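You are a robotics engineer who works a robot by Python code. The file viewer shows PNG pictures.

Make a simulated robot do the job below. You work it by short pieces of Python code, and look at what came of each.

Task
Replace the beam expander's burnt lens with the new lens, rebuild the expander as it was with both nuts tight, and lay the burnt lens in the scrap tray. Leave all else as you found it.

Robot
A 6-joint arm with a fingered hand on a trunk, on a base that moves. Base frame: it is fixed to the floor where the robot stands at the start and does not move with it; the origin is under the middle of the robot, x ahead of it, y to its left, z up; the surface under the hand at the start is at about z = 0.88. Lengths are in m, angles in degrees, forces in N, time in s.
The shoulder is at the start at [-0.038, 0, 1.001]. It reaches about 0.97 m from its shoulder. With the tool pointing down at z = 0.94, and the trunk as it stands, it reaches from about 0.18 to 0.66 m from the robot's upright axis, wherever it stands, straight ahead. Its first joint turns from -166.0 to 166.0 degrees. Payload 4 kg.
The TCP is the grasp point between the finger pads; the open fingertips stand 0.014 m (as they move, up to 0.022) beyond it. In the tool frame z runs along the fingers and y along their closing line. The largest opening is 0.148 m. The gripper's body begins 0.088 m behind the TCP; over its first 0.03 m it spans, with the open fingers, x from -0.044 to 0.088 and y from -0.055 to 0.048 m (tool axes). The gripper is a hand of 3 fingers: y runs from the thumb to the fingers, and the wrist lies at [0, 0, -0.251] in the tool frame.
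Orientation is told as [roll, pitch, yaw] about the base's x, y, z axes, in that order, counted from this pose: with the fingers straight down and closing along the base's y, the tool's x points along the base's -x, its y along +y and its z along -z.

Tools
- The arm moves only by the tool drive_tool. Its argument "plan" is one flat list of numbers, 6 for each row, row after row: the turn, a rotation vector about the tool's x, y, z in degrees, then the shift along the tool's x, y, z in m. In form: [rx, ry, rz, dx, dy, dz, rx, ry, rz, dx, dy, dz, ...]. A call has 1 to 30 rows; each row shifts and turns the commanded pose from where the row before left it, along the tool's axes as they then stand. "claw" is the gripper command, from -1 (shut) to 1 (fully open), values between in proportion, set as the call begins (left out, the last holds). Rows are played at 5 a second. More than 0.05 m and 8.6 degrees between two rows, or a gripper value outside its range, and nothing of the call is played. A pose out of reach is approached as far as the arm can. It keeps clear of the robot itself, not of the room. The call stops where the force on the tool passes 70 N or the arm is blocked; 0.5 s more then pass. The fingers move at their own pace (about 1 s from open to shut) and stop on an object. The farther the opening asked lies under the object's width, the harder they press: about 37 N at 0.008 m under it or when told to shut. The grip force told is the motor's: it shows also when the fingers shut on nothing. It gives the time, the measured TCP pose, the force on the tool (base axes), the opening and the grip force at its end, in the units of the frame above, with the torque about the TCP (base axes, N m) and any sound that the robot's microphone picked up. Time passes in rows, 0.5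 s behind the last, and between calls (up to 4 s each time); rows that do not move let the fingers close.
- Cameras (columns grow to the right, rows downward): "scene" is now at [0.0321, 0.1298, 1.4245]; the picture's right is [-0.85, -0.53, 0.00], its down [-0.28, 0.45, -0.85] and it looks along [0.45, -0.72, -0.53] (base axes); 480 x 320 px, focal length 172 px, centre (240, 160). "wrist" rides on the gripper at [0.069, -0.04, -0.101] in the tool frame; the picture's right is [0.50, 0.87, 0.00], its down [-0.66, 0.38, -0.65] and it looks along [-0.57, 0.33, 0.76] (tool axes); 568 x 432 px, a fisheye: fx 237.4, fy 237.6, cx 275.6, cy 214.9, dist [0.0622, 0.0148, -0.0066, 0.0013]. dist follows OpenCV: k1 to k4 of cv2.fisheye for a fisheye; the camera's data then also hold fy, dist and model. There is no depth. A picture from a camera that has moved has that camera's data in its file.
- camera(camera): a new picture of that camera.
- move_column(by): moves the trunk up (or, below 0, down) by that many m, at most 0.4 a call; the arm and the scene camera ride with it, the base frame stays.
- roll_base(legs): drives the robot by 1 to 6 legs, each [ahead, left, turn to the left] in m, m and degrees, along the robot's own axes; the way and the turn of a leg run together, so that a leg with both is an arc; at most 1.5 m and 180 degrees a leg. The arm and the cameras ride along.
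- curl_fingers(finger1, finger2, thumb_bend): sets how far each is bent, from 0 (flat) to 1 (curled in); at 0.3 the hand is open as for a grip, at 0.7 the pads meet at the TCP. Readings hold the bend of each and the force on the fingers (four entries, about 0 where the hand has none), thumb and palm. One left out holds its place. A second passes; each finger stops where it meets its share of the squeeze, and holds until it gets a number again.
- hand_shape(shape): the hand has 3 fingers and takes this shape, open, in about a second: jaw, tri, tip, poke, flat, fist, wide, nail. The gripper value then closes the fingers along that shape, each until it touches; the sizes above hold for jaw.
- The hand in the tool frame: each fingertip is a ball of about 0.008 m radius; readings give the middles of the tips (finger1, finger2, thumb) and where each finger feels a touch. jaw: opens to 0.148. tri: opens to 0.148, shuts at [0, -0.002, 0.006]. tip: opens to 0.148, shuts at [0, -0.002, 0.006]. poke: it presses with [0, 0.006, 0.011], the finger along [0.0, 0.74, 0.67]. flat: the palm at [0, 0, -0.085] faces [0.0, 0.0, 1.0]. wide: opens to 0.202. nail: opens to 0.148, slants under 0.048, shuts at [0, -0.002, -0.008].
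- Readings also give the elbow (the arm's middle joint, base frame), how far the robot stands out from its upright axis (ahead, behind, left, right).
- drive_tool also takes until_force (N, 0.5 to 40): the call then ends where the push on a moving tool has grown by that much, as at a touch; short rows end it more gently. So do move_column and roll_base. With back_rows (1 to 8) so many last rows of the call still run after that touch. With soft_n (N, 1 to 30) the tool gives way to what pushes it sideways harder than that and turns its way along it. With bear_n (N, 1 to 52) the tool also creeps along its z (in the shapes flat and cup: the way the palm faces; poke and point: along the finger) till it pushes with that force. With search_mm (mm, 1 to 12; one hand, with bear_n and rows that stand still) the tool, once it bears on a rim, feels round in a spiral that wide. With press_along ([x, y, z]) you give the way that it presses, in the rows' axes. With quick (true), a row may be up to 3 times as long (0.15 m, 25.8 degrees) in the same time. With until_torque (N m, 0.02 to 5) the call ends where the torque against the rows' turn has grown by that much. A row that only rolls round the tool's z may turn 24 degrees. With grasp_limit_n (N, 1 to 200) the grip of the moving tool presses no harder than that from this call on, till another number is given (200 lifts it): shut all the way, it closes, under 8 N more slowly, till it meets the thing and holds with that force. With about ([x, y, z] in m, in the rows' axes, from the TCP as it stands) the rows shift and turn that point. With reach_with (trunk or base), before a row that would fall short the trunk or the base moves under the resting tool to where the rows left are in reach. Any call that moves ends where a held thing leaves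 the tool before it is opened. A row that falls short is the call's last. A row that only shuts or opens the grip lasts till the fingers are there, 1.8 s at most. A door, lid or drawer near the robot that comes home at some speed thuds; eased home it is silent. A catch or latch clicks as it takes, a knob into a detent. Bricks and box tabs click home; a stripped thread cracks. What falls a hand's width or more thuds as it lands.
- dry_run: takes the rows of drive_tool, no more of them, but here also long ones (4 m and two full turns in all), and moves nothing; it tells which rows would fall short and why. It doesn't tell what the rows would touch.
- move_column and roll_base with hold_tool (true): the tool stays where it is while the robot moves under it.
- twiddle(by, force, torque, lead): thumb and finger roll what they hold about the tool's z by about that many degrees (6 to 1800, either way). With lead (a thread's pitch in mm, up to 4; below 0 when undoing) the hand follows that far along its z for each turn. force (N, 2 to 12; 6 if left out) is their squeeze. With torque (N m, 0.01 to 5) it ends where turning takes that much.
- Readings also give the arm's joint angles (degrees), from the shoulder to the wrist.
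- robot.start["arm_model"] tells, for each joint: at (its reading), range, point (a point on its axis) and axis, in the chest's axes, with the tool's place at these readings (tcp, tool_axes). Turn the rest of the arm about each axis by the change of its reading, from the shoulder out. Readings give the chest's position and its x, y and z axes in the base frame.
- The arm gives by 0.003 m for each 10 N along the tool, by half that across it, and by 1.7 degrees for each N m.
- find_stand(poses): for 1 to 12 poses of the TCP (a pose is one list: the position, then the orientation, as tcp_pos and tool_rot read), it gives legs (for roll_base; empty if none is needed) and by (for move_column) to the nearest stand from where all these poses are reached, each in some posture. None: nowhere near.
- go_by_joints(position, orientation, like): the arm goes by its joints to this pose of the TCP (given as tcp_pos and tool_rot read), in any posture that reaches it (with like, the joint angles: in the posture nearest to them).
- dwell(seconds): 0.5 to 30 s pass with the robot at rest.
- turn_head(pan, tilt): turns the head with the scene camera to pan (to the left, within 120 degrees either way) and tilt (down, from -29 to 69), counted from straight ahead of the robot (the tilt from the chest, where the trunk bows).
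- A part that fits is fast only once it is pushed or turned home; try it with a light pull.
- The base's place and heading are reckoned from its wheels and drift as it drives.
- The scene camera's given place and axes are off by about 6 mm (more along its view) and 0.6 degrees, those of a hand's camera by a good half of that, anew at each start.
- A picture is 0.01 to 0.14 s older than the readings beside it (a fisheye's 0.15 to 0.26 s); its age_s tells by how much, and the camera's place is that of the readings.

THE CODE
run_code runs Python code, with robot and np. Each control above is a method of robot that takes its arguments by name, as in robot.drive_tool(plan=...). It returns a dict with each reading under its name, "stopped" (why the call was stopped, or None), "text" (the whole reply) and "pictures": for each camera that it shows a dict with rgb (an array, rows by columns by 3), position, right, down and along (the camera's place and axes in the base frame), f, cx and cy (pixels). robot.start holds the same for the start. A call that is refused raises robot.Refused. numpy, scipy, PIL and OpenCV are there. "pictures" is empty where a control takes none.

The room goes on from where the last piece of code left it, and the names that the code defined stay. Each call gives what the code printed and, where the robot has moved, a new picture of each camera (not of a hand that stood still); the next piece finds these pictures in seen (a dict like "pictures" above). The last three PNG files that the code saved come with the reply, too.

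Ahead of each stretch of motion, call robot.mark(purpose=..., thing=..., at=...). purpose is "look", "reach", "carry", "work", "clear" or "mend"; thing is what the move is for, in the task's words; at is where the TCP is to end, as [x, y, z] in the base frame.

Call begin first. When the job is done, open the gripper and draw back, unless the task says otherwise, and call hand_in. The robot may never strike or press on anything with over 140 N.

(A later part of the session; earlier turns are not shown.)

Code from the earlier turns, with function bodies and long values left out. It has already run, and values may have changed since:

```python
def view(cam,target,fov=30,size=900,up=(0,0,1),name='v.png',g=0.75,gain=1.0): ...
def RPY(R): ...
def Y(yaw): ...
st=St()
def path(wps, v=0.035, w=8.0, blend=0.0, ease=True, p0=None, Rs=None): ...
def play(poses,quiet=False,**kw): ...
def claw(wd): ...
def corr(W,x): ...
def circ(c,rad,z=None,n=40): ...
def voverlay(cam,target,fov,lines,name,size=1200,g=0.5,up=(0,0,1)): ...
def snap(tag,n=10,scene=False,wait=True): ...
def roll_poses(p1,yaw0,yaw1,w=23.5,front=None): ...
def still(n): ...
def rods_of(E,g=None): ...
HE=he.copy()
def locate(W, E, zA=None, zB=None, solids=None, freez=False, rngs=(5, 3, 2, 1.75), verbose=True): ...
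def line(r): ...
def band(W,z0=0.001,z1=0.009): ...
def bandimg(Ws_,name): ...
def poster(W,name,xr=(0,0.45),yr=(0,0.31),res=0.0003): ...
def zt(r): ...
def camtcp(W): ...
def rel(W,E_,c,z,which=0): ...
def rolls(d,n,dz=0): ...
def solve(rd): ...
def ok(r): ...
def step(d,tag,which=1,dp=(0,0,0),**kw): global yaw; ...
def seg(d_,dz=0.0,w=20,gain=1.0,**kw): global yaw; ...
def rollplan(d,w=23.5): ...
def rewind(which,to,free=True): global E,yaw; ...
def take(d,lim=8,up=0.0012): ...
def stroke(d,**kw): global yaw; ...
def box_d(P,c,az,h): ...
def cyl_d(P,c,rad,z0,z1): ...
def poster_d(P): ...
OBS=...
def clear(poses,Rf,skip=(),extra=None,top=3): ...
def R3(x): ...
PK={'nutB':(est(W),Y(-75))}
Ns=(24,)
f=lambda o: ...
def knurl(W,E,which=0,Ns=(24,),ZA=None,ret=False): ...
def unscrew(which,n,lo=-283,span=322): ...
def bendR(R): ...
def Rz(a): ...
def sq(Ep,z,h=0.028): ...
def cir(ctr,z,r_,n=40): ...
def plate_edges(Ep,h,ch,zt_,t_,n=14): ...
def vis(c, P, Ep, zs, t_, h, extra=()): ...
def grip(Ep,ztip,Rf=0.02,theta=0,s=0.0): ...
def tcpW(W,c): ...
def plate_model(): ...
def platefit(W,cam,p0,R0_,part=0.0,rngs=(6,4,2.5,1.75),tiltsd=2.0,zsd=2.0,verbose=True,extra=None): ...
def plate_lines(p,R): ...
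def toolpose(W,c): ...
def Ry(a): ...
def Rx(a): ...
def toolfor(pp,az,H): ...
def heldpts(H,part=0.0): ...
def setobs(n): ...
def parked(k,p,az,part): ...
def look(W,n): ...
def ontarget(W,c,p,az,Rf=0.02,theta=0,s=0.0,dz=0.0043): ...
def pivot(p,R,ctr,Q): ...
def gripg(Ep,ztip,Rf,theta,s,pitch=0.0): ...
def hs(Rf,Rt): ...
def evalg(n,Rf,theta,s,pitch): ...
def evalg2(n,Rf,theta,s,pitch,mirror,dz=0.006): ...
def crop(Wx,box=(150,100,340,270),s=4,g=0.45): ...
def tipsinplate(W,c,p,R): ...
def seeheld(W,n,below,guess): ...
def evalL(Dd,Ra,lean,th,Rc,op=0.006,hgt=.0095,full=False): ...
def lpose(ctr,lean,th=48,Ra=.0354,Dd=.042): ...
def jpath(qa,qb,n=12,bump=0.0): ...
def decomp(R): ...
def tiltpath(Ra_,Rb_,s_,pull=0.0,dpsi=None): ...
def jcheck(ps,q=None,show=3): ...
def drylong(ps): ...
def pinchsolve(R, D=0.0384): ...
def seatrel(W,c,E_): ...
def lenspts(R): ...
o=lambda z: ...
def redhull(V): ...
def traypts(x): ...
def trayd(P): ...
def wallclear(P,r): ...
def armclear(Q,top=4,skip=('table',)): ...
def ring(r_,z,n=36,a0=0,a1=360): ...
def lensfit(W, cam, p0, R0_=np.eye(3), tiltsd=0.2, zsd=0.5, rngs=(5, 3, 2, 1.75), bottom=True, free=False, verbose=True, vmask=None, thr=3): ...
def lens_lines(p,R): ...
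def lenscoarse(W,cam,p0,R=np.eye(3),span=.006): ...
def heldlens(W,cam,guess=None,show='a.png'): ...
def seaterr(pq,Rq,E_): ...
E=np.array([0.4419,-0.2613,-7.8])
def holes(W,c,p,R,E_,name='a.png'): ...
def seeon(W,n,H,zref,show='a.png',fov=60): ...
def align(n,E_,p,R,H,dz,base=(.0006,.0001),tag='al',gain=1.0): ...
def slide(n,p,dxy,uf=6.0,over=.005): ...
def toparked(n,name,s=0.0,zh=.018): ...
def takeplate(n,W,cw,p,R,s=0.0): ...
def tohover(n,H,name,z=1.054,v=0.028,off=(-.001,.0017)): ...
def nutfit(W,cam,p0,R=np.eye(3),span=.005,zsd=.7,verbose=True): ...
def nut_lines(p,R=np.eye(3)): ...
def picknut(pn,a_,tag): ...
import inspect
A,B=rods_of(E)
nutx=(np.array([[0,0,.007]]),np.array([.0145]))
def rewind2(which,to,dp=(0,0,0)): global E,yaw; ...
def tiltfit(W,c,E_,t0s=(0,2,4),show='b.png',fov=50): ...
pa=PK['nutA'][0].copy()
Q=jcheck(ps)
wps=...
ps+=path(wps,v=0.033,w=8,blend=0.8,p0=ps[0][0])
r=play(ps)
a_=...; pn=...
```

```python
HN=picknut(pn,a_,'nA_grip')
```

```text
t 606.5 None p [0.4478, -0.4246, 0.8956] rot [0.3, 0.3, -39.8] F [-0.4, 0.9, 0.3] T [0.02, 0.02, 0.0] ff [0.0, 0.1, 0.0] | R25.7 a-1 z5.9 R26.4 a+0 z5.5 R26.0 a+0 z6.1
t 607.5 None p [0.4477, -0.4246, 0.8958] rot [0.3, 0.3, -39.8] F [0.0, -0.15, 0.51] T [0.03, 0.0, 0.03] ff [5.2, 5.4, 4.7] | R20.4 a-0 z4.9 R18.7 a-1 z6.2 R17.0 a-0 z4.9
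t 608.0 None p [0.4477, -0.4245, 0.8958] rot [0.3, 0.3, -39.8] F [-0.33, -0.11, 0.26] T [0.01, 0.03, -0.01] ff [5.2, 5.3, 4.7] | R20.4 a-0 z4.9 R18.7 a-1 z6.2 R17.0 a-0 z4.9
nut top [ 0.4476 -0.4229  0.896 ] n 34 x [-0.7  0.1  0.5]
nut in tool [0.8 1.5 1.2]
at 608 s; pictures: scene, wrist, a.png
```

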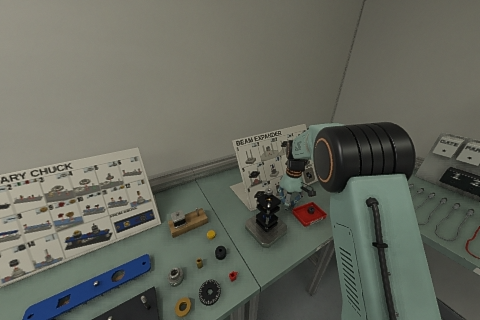

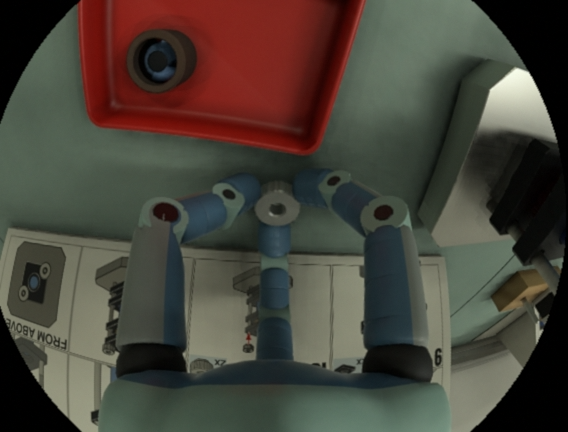

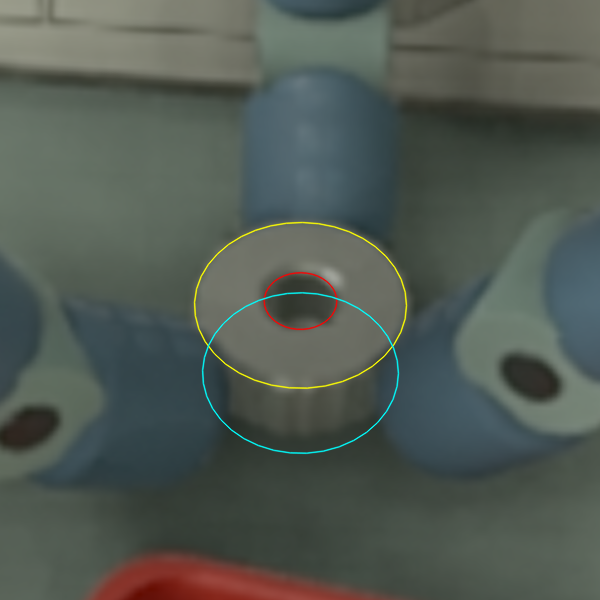

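```python
A,B=rods_of(E)
robot.mark(purpose='carry',thing='nut',at=[float(A[0]),float(A[1]),1.05])
ps=[(st.p+[0,0,.005],st.R)]
wps=[(st.p+[0,0,.05],Y(-36)),(np.r_[A+[0.006,-0.085],1.076],Y(15)),(np.r_[A,1.068],Y(38))]
ps+=path(wps,v=0.033,w=8,blend=1.2,p0=ps[0][0])+[(np.r_[A,1.059],Y(38))]
clear(ps[2:-1],R3(.0185),extra=nutx,top=6,skip=('nuts',)); Q=jcheck(ps); armclear(Q); dr=drylong(ps)
assert 'every row' in dr['text']
r=play(ps); yaw=38; line(r)
if not r['stopped']:
    W=snap('nA_over',14); line(st.last)
    E_,a,b,c=locate(W,E,None,1.0438,freez=(False,True)); a_,b_=toolpose(W,c)
    p=nutfit(W,c,a_+b_@HN,span=.002); HN=b_.T@(p-a_); Aq=rods_of(E_)[0]; print('tool',np.round(a_,4),'nut in tool',np.round(HN*1e3,1),'rod A',np.round(Aq,4),'rod - nut',np.round((Aq-p[:2])*1e3,1))
    voverlay(c,np.r_[Aq,1.038],26,nut_lines(p)[:2]+[(circ(Aq,.004,1.029),(0,255,0)),(circ(Aq,.0025,1.037),(0,255,0))],'a.png',size=900,g=0.5)
    tiltfit(W,c,E_,t0s=(0,1.5))
```

```text
clearance: [('rodA', 8.5, 10, 'held'), ('nutB', 14.1, 7, 'f2'), ('stack', 17.5, 10, 'held'), ('part', 19.3, 9, 'held'), ('rodB', 23.4, 7, 'f2'), ('tray', 40.3, 0, 'f1')]
max joint step [3. 3. 0. 4. 1. 3. 7.] min|j5| 60 max err 0.0 end [  18.   -5.    0.  101.    4.   74. -161.] max j3 101
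arm clearance: [('nutB', 93, 0, 3), ('stack', 103, 0, 3), ('rodB', 103, 0, 3), ('poster', 107, 0, 3)]
every row is in reach
time=611.3 | stopped=None | tcp_pos=[0.4249, -0.2352, 1.061] | tool_rot=[0.1, -0.3, 38.1] | force=[0.4, 0.1, 0.4] | torque=[0.0, -0.02, 0.02] | width=0.0225 | gripper_force=8.3 | bend=[0.63, 0.65, 0.64] | finger forces=[6.8, 7.5, 0.0, 0.0, 6.7, 0.1] | fingertips=[[0.0176, 0.0098, 0.0063], [-0.015, 0.0089, 0.0045], [-0.0002, -0.0163, 0.0046]] | joint angles=[17.7, -5.6, 0.0, 100.9, 3.8, 74.0, -161.4]
   >> ['touch: [[0.013, 0.0076, 0.0058], [-0.0094, 0.0069, 0.0051], [0.0002, -0.0105, 0.0049]]', "joints allow a turn about the tool's z of: [330.0, -10.0]"]
   cmd-meas mm [-0.3 -1.8 -2. ] deg [-0.26  0.17 -0.1 ]
t 611.3 None p [0.4249, -0.2352, 1.061] rot [0.1, -0.3, 38.1] F [0.4, 0.1, 0.4] T [0.0, -0.02, 0.02] ff [6.8, 7.5, 6.7] | R20.1 a-1 z6.3 R17.4 a-1 z4.5 R16.3 a-1 z4.6
t 611.8 None p [0.4248, -0.2353, 1.0608] rot [0.1, -0.3, 38.1] F [0.18, 0.01, 0.19] T [-0.02, 0.0, 0.01] ff [6.8, 7.5, 6.5] | R20.1 a-1 z6.3 R17.4 a-1 z4.5 R16.3 a-1 z4.6
E [ 0.4423 -0.2599 -7.9341] dz,tilt [ 0.25  0.04 -0.  ] zA,zB None 1.0431 n 110
nut top [ 0.4241 -0.2323  1.0583] n 34 x [ 0.4 -0.  -0.3]
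tool [ 0.4258 -0.2339  1.0598] nut in tool [0.3 2.3 1.5] rod A [ 0.4246 -0.2363] rod - nut [ 0.4 -4. ]
   start 0 tilt toward B 0.60 across -0.84 rel [-0.3 -0.5 -0. ] az -0.7
   start 1.5 tilt toward B 0.86 across -0.72 rel [-0.4 -0.6  0.5] az -0.6
at 612 s; pictures: scene, wrist, a.png, b.png
```

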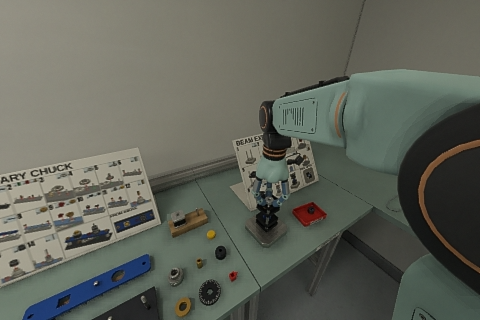

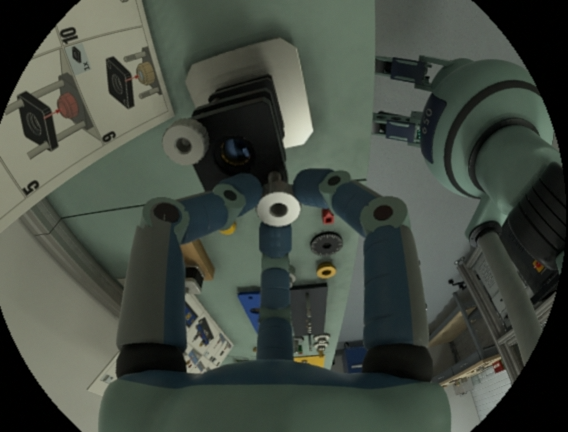

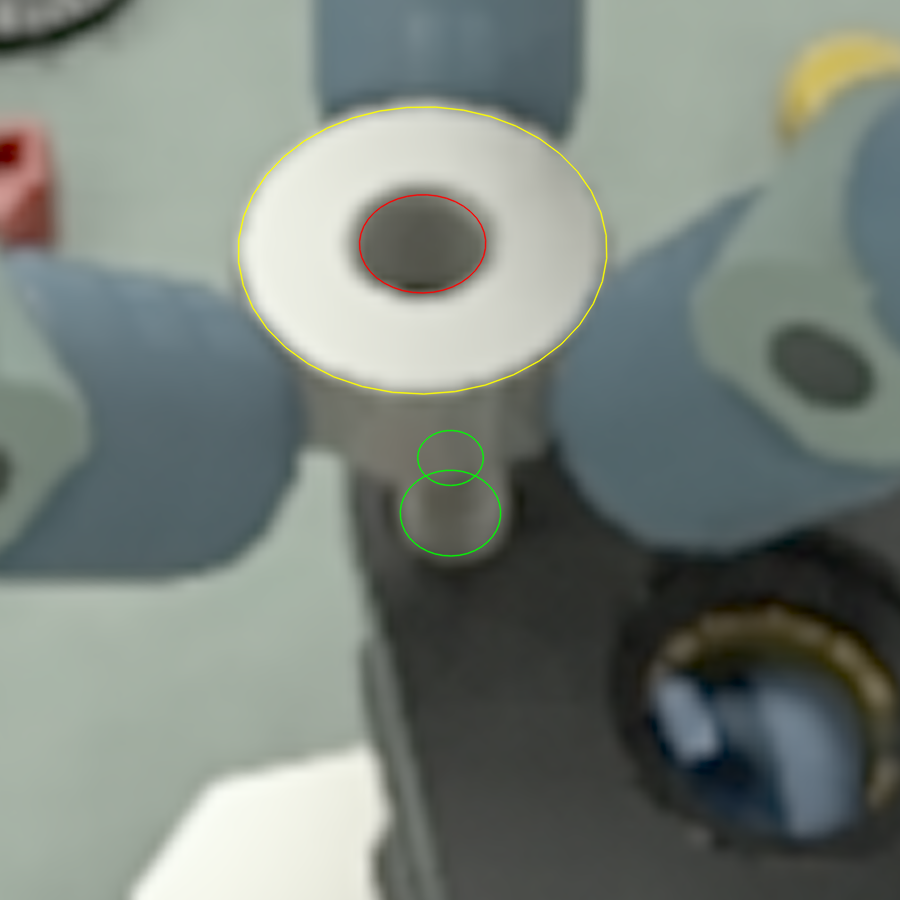

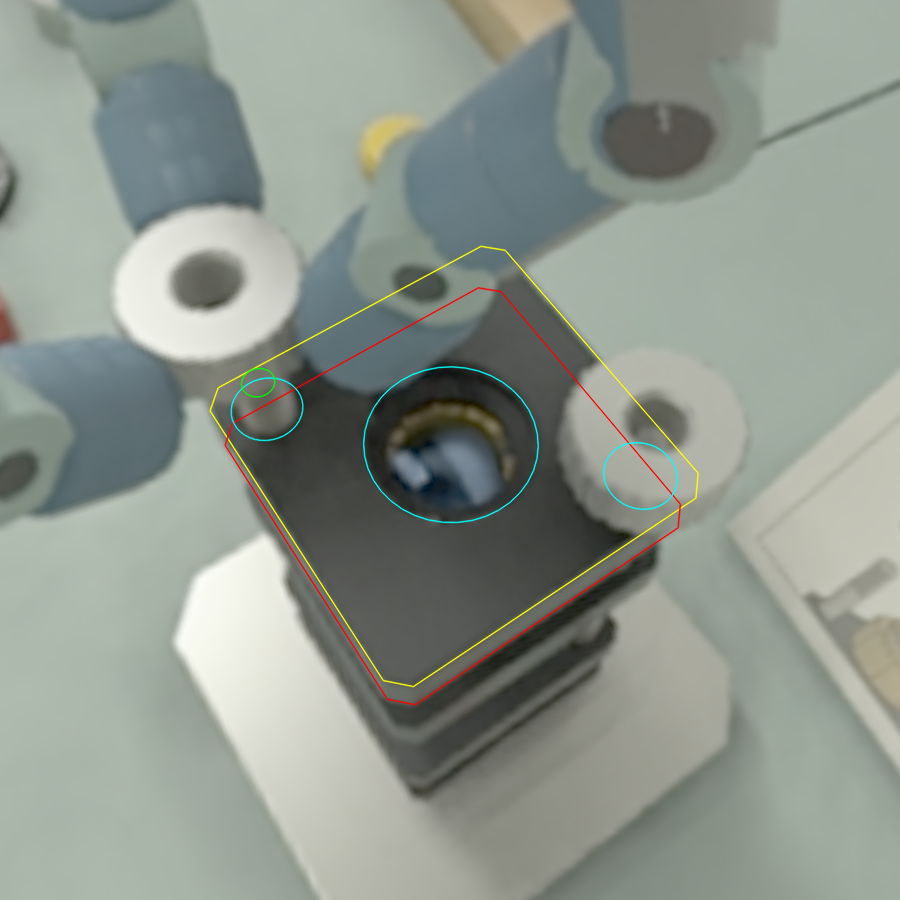

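```python
d=np.array([0.0006,-0.0033,0])
p0=st.p.copy()
ps=[(p0+d*a+[0,0,-z],st.R) for a,z in((.6,.001),(1,.003),(1,.005),(1,.007),(1,.009),(1,.011),(1,.013),(1,.015))]
r=play(ps,quiet=True,until_force=2.5); line(r)
W=snap('nA_on',12); line(st.last)
E_,a,b,c=locate(W,E,None,1.0438,freez=(False,True)); a_,b_=toolpose(W,c)
p=nutfit(W,c,a_+b_@HN,span=.002); Aq=rods_of(E_)[0]; print('tool',np.round(a_,4),'nut in tool',np.round(b_.T@(p-a_)*1e3,1),'rod A',np.round(Aq,4),'rod - nut',np.round((Aq-p[:2])*1e3,1))
view(c,p-[0,0,.008],30,900,name='a.png',g=0.5);
```

```text
t 613.8 stopped in row 8: the force on the tool changed by as much as was asked; the commanded pose now lies on the row's line, as far along as the tool got p [0.4263, -0.2399, 1.0477] rot [0.1, -0.4, 38.1] F [0.4, -0.3, 1.0] T [0.0, 0.0, 0.0] ff [7.3, 7.9, 5.7] | R20.1 a-1 z6.3 R18.5 a-1 z5.3 R16.3 a-1 z4.6
t 614.3 None p [0.4263, -0.2399, 1.0477] rot [0.1, -0.4, 38.1] F [-0.08, 0.24, 0.54] T [0.04, 0.01, 0.01] ff [7.3, 7.9, 5.9] | R20.1 a-1 z6.3 R18.5 a-1 z5.3 R16.3 a-1 z4.6
E [ 0.4413 -0.2602 -7.9424] dz,tilt [0.1  0.06 0.02] zA,zB None 1.0431 n 108
nut top [ 0.4241 -0.2352  1.0465] n 34 x [ 0.4  0.4 -0. ]
tool [ 0.4254 -0.2377  1.048 ] nut in tool [-0.5  2.7  1.5] rod A [ 0.4236 -0.2367] rod - nut [-0.6 -1.5]
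at 614 s; pictures: scene, wrist, a.png
```

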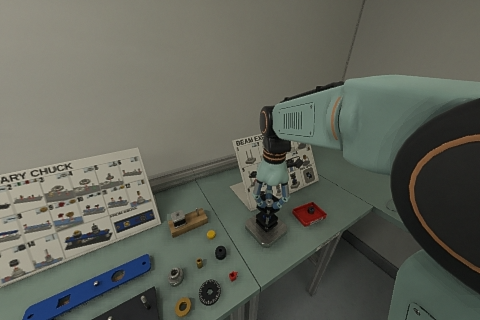

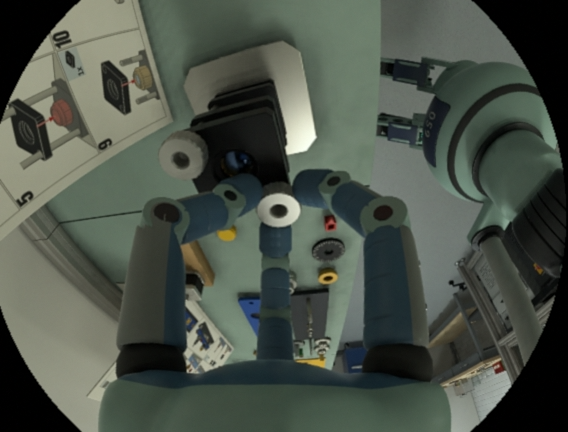

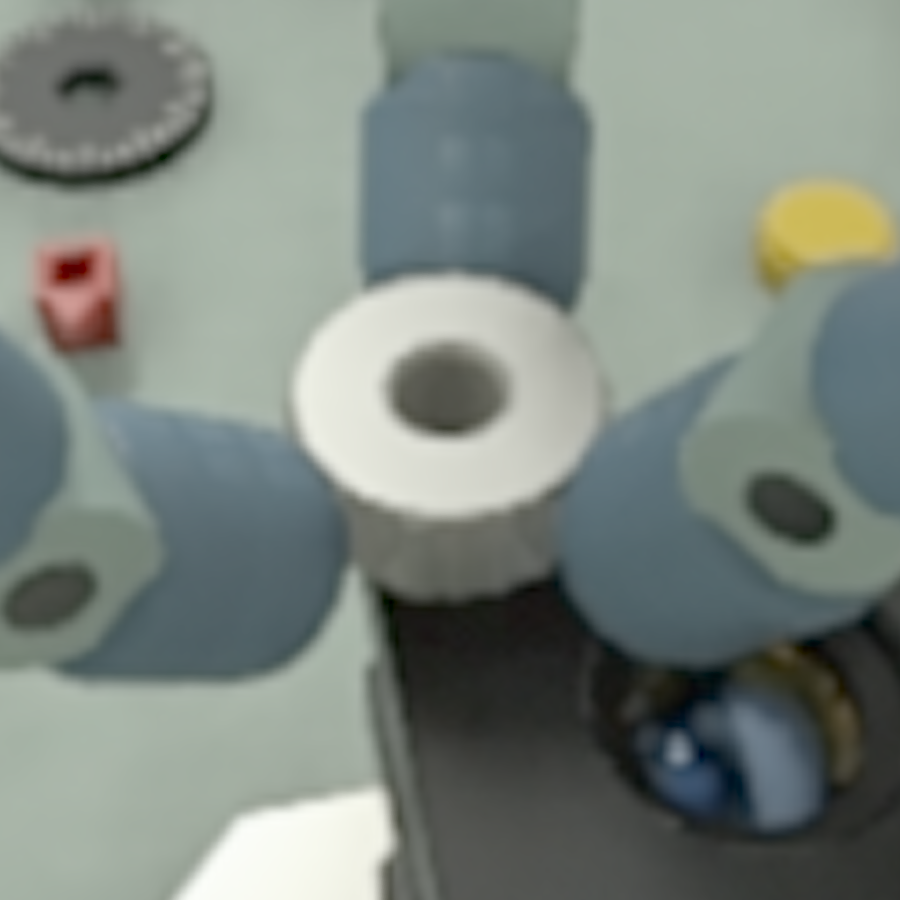

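```python
robot.mark(purpose='work',thing='nut',at=[float(A[0]),float(A[1]),1.044])
ps=roll_poses(st.p+[-0.0014,0.0009,0],38,-283,front=2)
r=play(ps,quiet=True,bear_n=2.5,until_torque=0.2); line(r)
assert not r['stopped']
yaw=-283; totA=321
W=snap('nA_s1',12); line(st.last)
E_,a,b,c=locate(W,E,1.0474,1.0438,freez=(True,True)); a_,b_=toolpose(W,c); print('tool',np.round(a_,4))
view(c,np.r_[A,1.038],30,900,name='a.png',g=0.5);
```

```text
t 617.7 None p [0.4249, -0.2373, 1.0464] rot [0.2, -0.1, 77.0] F [2.5, 1.6, 2.5] T [0.04, -0.04, 0.03] ff [6.6, 8.9, 6.6] | R20.7 a+1 z5.0 R18.6 a+1 z5.6 R17.3 a+1 z4.3
t 618.2 None p [0.425, -0.2373, 1.0466] rot [0.3, 0.3, 76.7] F [2.5, 1.86, 1.28] T [0.02, 0.03, 0.0] ff [6.5, 8.9, 6.6] | R20.0 a-1 z6.4 R18.6 a+1 z5.6 R17.3 a+1 z4.3
E [ 0.4428 -0.2603 -7.9541] dz,tilt [ 0.32 -0.   -0.02] zA,zB 1.0473 1.0444 n 106
tool [ 0.4263 -0.2362  1.0471]
at 618 s; pictures: scene, wrist, a.png
```

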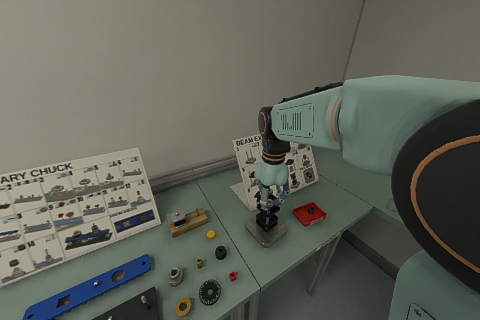

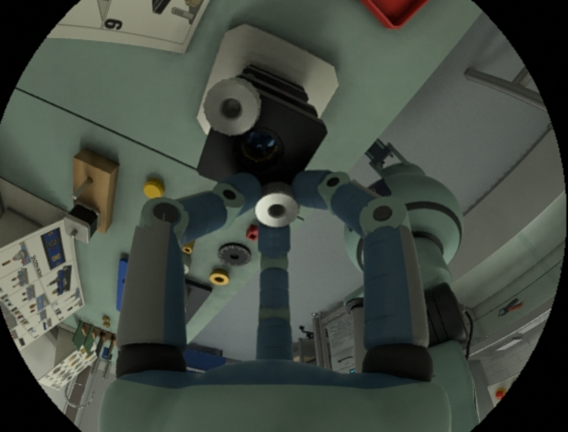

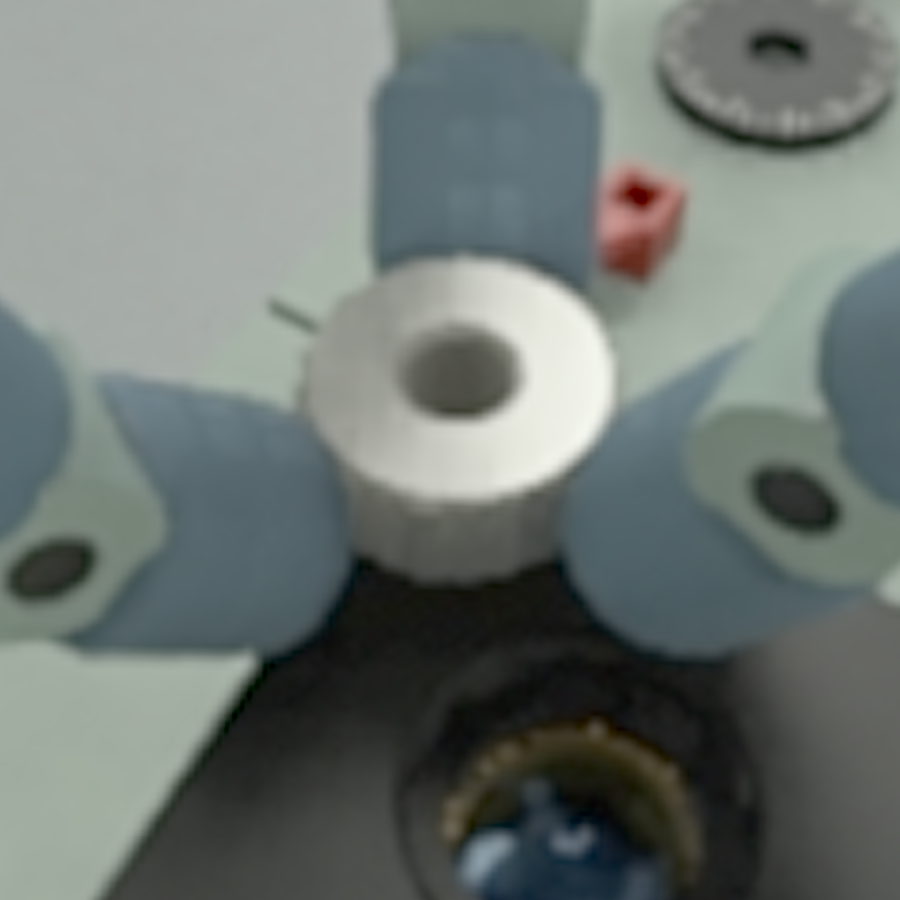

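```python
ZT={0:1.0474,1:1.0438}
for k in range(2):
    d=rewind2(0,38,dp=(0,0,.0008))
    r=take(d,up=0.0012)
    if not ok(r): break
    r=seg(-321,dz=-0.0009,w=23.5,until_torque=0.15); totA+=38-yaw; ZT[0]-=0.0011*(38-yaw)/321
    if not ok(r): break
W=snap('nA_s3',12); line(st.last)
E_,a,b,c=locate(W,E,ZT[0],ZT[1],freez=(True,True)); a_,b_=toolpose(W,c); print('tool',np.round(a_,4),'tot',totA,'yaw',yaw,ZT)
view(c,np.r_[E_[:2],1.03],50,900,name='a.png',g=0.5);
```

```text
rewound: E [ 0.4433 -0.2608 -8.1622] z assumed 1.0474 seen 1.0485 d [0.9 1.1 1.1] tcp [0.4237, -0.239, 1.0444] ff 0.1
t 624.4 None p [0.4232, -0.2387, 1.0477] rot [0.1, 0.2, 38.1] F [0.5, 0.2, 0.3] T [-0.02, 0.01, 0.01] ff [4.1, 5.3, 3.5] | R17.9 a-3 z5.7 R19.4 a+2 z5.6 R19.3 a-1 z5.1
yaw -283 z 1.0479 t 627.8 None p [0.4246, -0.2389, 1.0464] rot [0.1, 0.2, 76.9] F [-1.8, 0.1, -0.4] T [0.03, 0.02, 0.0] ff [6.4, 7.3, 5.5] | R19.4 a+1 z5.1 R18.7 a+2 z6.1 R18.4 a-2 z5.1
rewound: E [ 0.4428 -0.2606 -8.0897] z assumed 1.0463 seen 1.0475 d [-0.5 -0.4 -2.1] tcp [0.4253, -0.2378, 1.0475] ff 0.1
t 634.2 None p [0.4249, -0.2388, 1.0466] rot [-0.1, 0.2, 37.9] F [-0.03, 0.95, -0.31] T [0.0, -0.03, -0.02] ff [4.2, 4.9, 3.7] | R18.3 a-1 z6.3 R18.7 a-0 z5.5 R19.1 a-2 z5.0
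yaw -283 z 1.0472 t 637.7 None p [0.4237, -0.2389, 1.0451] rot [0.0, 0.4, 77.1] F [-2.3, -0.8, -0.6] T [0.05, 0.01, 0.02] ff [6.1, 6.6, 4.8] | R18.0 a-0 z4.9 R18.7 a-0 z5.5 R19.1 a-2 z5.0
t 638.2 None p [0.4237, -0.2389, 1.045] rot [0.0, 0.4, 77.1] F [-1.13, -0.07, -0.22] T [0.01, 0.03, 0.02] ff [4.5, 5.4, 3.3] | R18.7 a+4 z5.1 R18.5 a+1 z4.6 R19.1 a-2 z5.0
E [ 0.4429 -0.2605 -7.8661] dz,tilt [ 0.36 -0.02  0.  ] zA,zB 1.0452 1.0446 n 100
tool [ 0.4247 -0.2365  1.0458] tot 963 yaw -283 {0: 1.0452, 1: 1.0438}
at 638 s; pictures: scene, wrist, a.png
```

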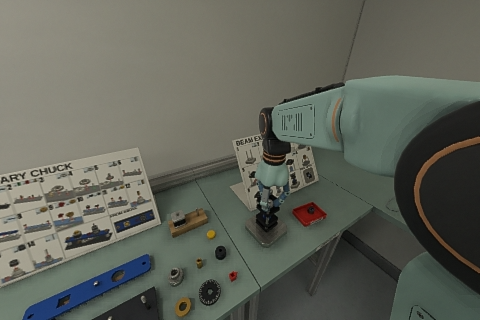

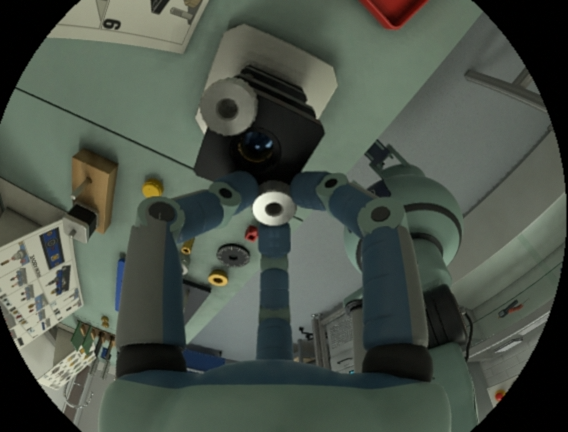

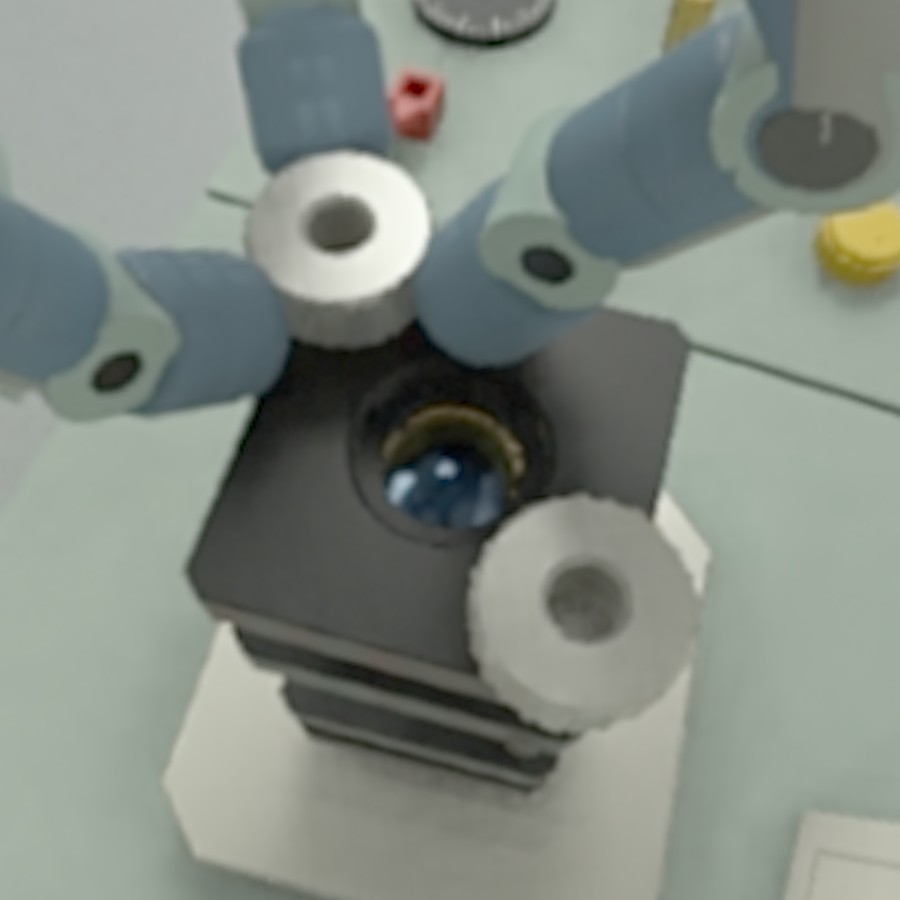

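```python
d=rewind2(0,38,dp=(0,0,.0))
r=take(d,up=0.0012)
if ok(r):
    r=seg(-321,dz=-0.0008,w=20,until_torque=0.1); totA+=38-yaw; ZT[0]-=0.0011*(38-yaw)/321
W=snap('nA_s4',12); line(st.last)
E_,a,b,c=locate(W,E,ZT[0],ZT[1],freez=(True,True)); a_,b_=toolpose(W,c); print('tool',np.round(a_,4),'tot',totA,'yaw',yaw,ZT)
view(c,np.r_[E_[:2],1.03],50,900,name='a.png',g=0.5);
```

```text
rewound: E [ 0.4425 -0.2612 -8.4132] z assumed 1.0452 seen 1.0461 d [-0.1  0.1 -1.2] tcp [0.4261, -0.239, 1.0458] ff 0.1
t 644.7 None p [0.4254, -0.2374, 1.0454] rot [-0.3, 0.1, 38.3] F [-0.08, 0.11, 0.0] T [0.02, 0.04, 0.03] ff [6.7, 6.4, 6.3] | R19.2 a+1 z4.6 R18.1 a-0 z4.8 R18.7 a+1 z5.1
yaw -283 z 1.0463 t 649.3 None p [0.4251, -0.2374, 1.0456] rot [0.1, 0.1, 77.0] F [0.9, 1.6, -1.7] T [0.03, 0.01, 0.06] ff [5.0, 6.5, 7.1] | R17.9 a-0 z5.8 R19.2 a-3 z5.7 R17.7 a+0 z6.1
t 649.8 None p [0.4251, -0.2374, 1.0456] rot [0.1, 0.1, 77.1] F [0.71, 1.61, -1.25] T [0.01, -0.03, 0.05] ff [5.0, 6.6, 7.0] | R17.9 a-0 z5.8 R19.2 a-3 z5.7 R17.7 a+0 z6.1
E [ 0.4411 -0.2609 -7.6093] dz,tilt [ 0.52 -0.01 -0.  ] zA,zB 1.0436 1.0435 n 103
tool [ 0.4236 -0.2372  1.0455] tot 1284 yaw -283 {0: 1.0440999999999998, 1: 1.0438}
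at 650 s; pictures: scene, wrist, a.png
```

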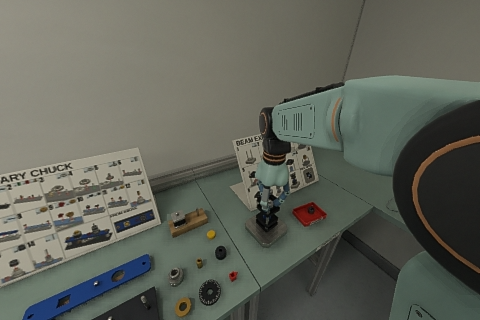

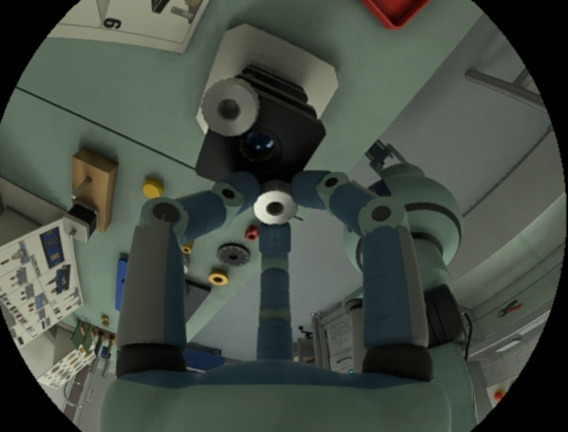

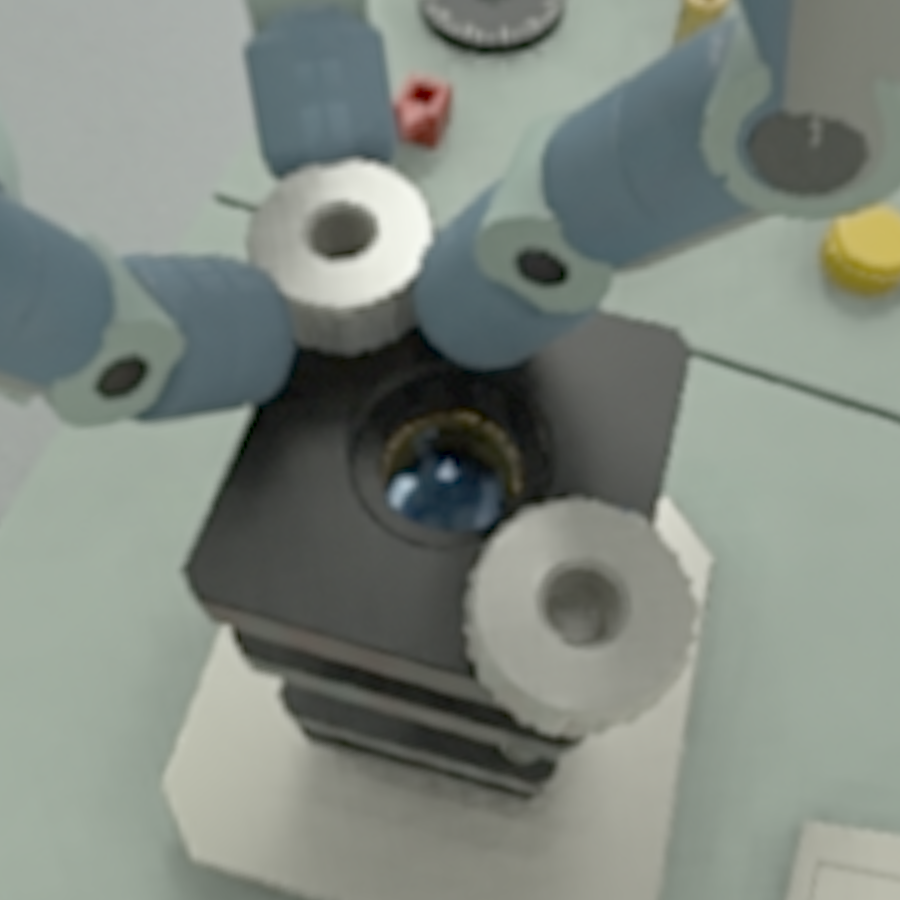

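```python
ZT={0:1.0435,1:1.0435}
d=rewind2(0,-110,dp=(0,0,-.0003))
dp=np.clip(np.r_[d[0]*.7,d[1]*.7,(d[2]+.0014)*.7],-.003,.003)
r=play([(st.p+dp,st.R)]*3,quiet=True,claw=claw(0.014),grasp_limit_n=12); line(r)
W=snap('tA0',12); line(st.last); o,E_,a=knurl(W,E,0,Ns,ZA=1.0435); print('phase',f(o),np.round(E_,4),a)
E_,a,b,c=locate(W,E,ZT[0],ZT[1],freez=(False,False)); print('nut - tcp',np.round(rel(W,E_,c,ZT[0],0)*1e3,1))
view(c,np.r_[A,1.036],34,900,name='a.png',g=0.6);
```

```text
rewound: E [ 0.4424 -0.2617 -7.6665] z assumed 1.0435 seen 1.0437 d [-0.6  0.4 -3.2] tcp [0.4252, -0.2383, 1.0467] ff 0.1
t 655.1 None p [0.4238, -0.2374, 1.0441] rot [-0.2, 0.0, -110.1] F [0.0, -0.41, 0.17] T [-0.03, 0.0, 0.01] ff [7.6, 8.5, 8.1] | R18.5 a-1 z5.7 R18.4 a+1 z6.4 R17.8 a+1 z6.1
t 655.6 None p [0.4238, -0.2374, 1.0442] rot [-0.2, -0.1, -110.1] F [-0.25, -0.32, 0.08] T [0.01, 0.01, -0.05] ff [7.2, 7.9, 7.9] | R18.5 a-1 z5.7 R18.4 a+1 z6.4 R17.8 a+1 z6.1
phase 13.1@  5.2  0.9@  5.3  3.9@  5.2 [ 0.4422 -0.2612 -7.4404] 1.0434941251768906
E [ 0.442  -0.2612 -7.6797] dz,tilt [-0.41  0.01  0.08] zA,zB 1.0435 1.0435 n 119
nut - tcp [-0.3  0.3 -0.9]
at 656 s; pictures: scene, wrist, a.png
```

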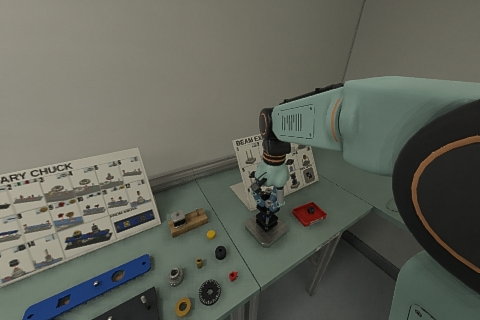

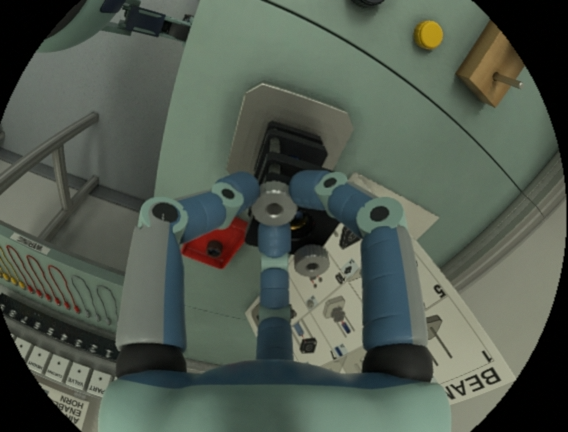

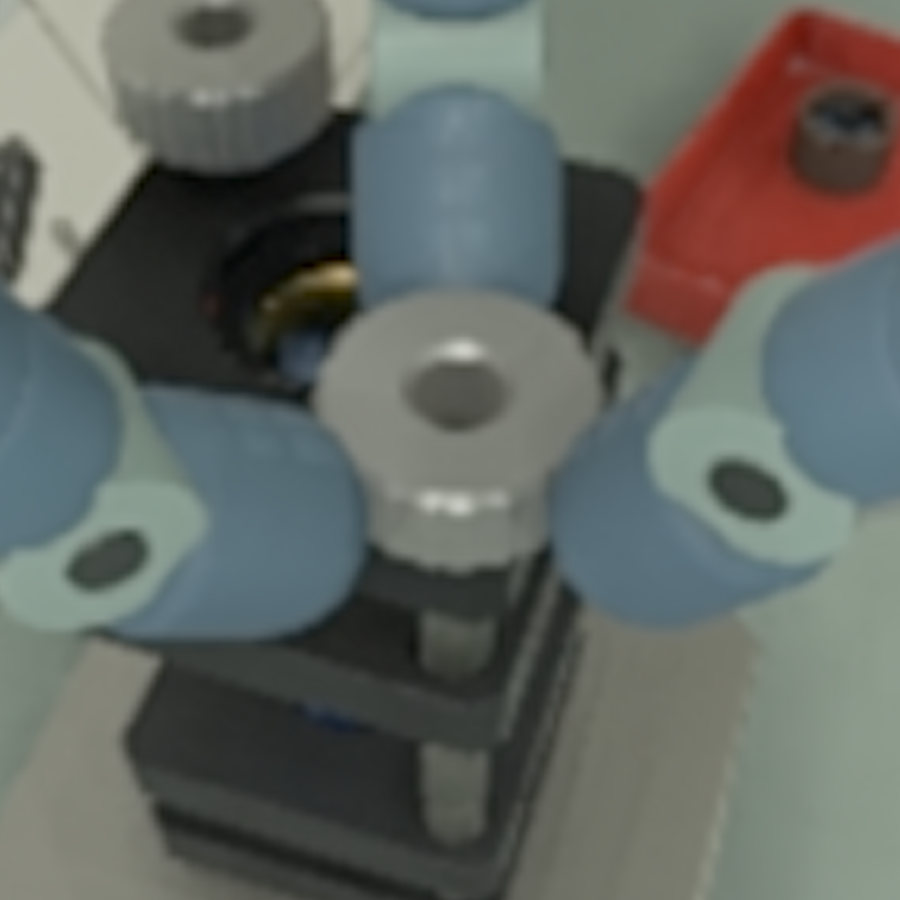

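```python
y0=yaw
r=seg(-160,dz=-0.0003,w=7,gain=0,until_torque=0.2); totA+=y0-yaw
W=snap('tA1',12); line(st.last); o,E_,a=knurl(W,E,0,Ns,ZA=1.0432); print('phase',f(o),np.round(E_,4),a,'yaw',yaw,'tot',totA)
E_,a,b,c=locate(W,E,ZT[0],ZT[1],freez=(True,True)); print('nut - tcp',np.round(rel(W,E_,c,ZT[0],0)*1e3,1))
view(c,np.r_[E_[:2],1.03],50,900,name='a.png',g=0.5);
```

```text
yaw -270 z 1.0445 t 661.2 None p [0.4243, -0.2373, 1.0438] rot [0.3, 0.4, 90.0] F [1.1, -1.1, 0.2] T [0.0, 0.0, 0.13] ff [11.0, 9.6, 10.2] | R18.5 a-1 z5.7 R18.1 a-4 z6.2 R17.5 a-1 z5.3
t 661.7 None p [0.4242, -0.2374, 1.0438] rot [0.3, 0.4, 90.0] F [1.48, -1.9, -0.24] T [-0.04, 0.0, 0.1] ff [10.8, 9.7, 9.6] | R18.5 a-1 z5.7 R18.7 a+3 z5.4 R17.7 a-1 z6.1
phase  5.7@  1.3  0.5@ 14.1  1.0@  0.0 [ 0.4421 -0.2605 -7.7256] 1.0427280105415906 yaw -270 tot 1444
E [ 0.4422 -0.2609 -7.8059] dz,tilt [ 0.38 -0.03 -0.01] zA,zB 1.0429 1.0439 n 109
nut - tcp [-0.3 -0.5 -0.7]
at 662 s; pictures: scene, wrist, a.png
```

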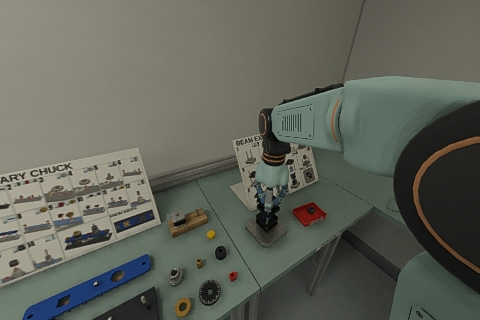

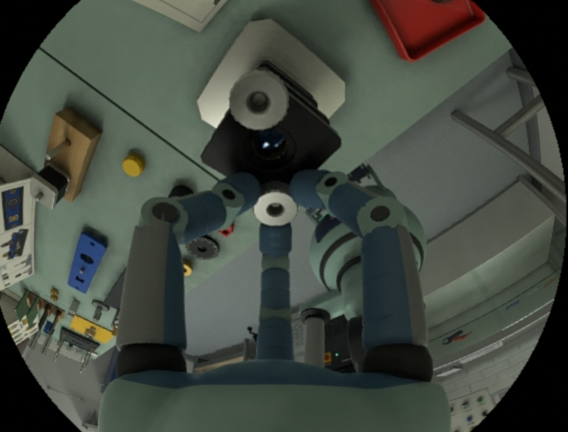

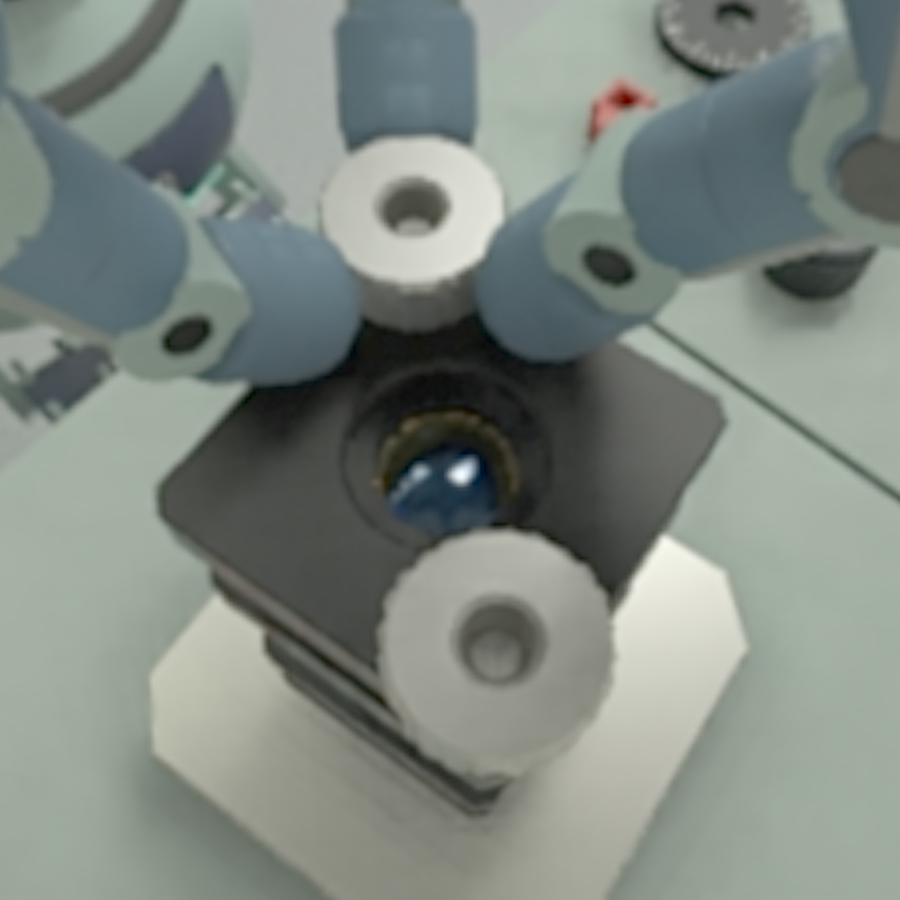

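```python
def changeover(to,yend):
    global yaw,E
    tgt=rods_of(E)[to]; y0=yaw
    robot.mark(purpose='reach',thing='nut',at=[float(tgt[0]),float(tgt[1]),1.044])
    r=play(still(1),quiet=True,claw=claw(0.037))
    if r['stopped'] or max(r['finger forces'])>1: line(r); raise Exception('not free')
    p0=st.p.copy(); p1=np.r_[tgt,0]
    sg=np.sign(yend-y0); k=min(8.0,abs(yend-y0)/7.5)*sg
    key=[(0,1.052,.5),(0.0,1.0625,1.5),(.2,1.067,2.5),(.55,1.068,3.5),(.88,1.067,4.5),(1,1.063,5.5),(1,1.056,6.5)]
    ps=[(np.r_[p0[:2]+(tgt-p0[:2])*a,z],Y(y0+k*t)) for a,z,t in key]
    y1=y0+k*6.5; n=int(np.ceil(abs(yend-y1)/23.5+1)); wts=np.ones(n); wts[0]=wts[-1]=.5; fr=np.cumsum(wts)/wts.sum()
    dz=min(.009,.0011*n) if abs(yend-y1)/wts.sum()>8.4 else .009
    ps+=[(np.r_[tgt,1.056-dz*(i+1)/n],Y(y1+(yend-y1)*fr[i])) for i in range(n)]
    OBS['nutA']=lambda P: cyl_d(P,rods_of(E)[0],.0127,1.029,1.044)
    clear(ps,R3(.0265),skip=('part',),top=4)
    r=play(ps,quiet=True); line(r)
    if r['stopped']: raise Exception('stopped')
    yaw=yend
    W=snap('co',12)
    E_,a,b,c=locate(W,E,ZT[0],ZT[1],verbose=False); E=0.7*E+0.3*E_
    E2,a2,b2,c2=locate(W,E_,ZT[0],ZT[1],freez=(True,True),verbose=False)
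    d=rel(W,E_,c,ZT[to],to); print('E',np.round(E_,4),'zA,zB seen',round(a2,4),round(b2,4),'d',np.round(d*1e3,1))
    return d,W,c,E_
ZT={0:1.043,1:1.0435}
d,W,c,E_=changeover(1,-30)
tiltfit(W,c,E_,t0s=(-1,0,1));
```

```text
clearance: [('stack', 4.0, 15, 'f1'), ('nutA', 5.0, 0, 'f1'), ('nutB', 5.2, 15, 'f1'), ('rodB', 14.3, 15, 'th')]
t 667.0 None p [0.4587, -0.2852, 1.0466] rot [-0.2, 0.1, -29.9] F [0.1, -0.3, 0.1] T [0.04, 0.01, 0.0] ff [0.0, 0.0, 0.0] | R27.2 a-1 z6.0 R26.5 a+1 z5.8 R26.3 a-1 z5.9
E [ 0.4422 -0.2619 -7.9951] zA,zB seen 1.043 1.0439 d [ 0.9  0.1 -3.9]
   start -1 tilt toward B -0.65 across -0.62 rel [-0.9 -1.3 -0.1] az 0.0
   start 0 tilt toward B 0.11 across -1.21 rel [-0.9 -1.3 -0.1] az 0.3
   start 1 tilt toward B 0.19 across -0.99 rel [-0.7  0.3  0.1] az 0.2
at 667 s; pictures: scene, wrist, b.png
```

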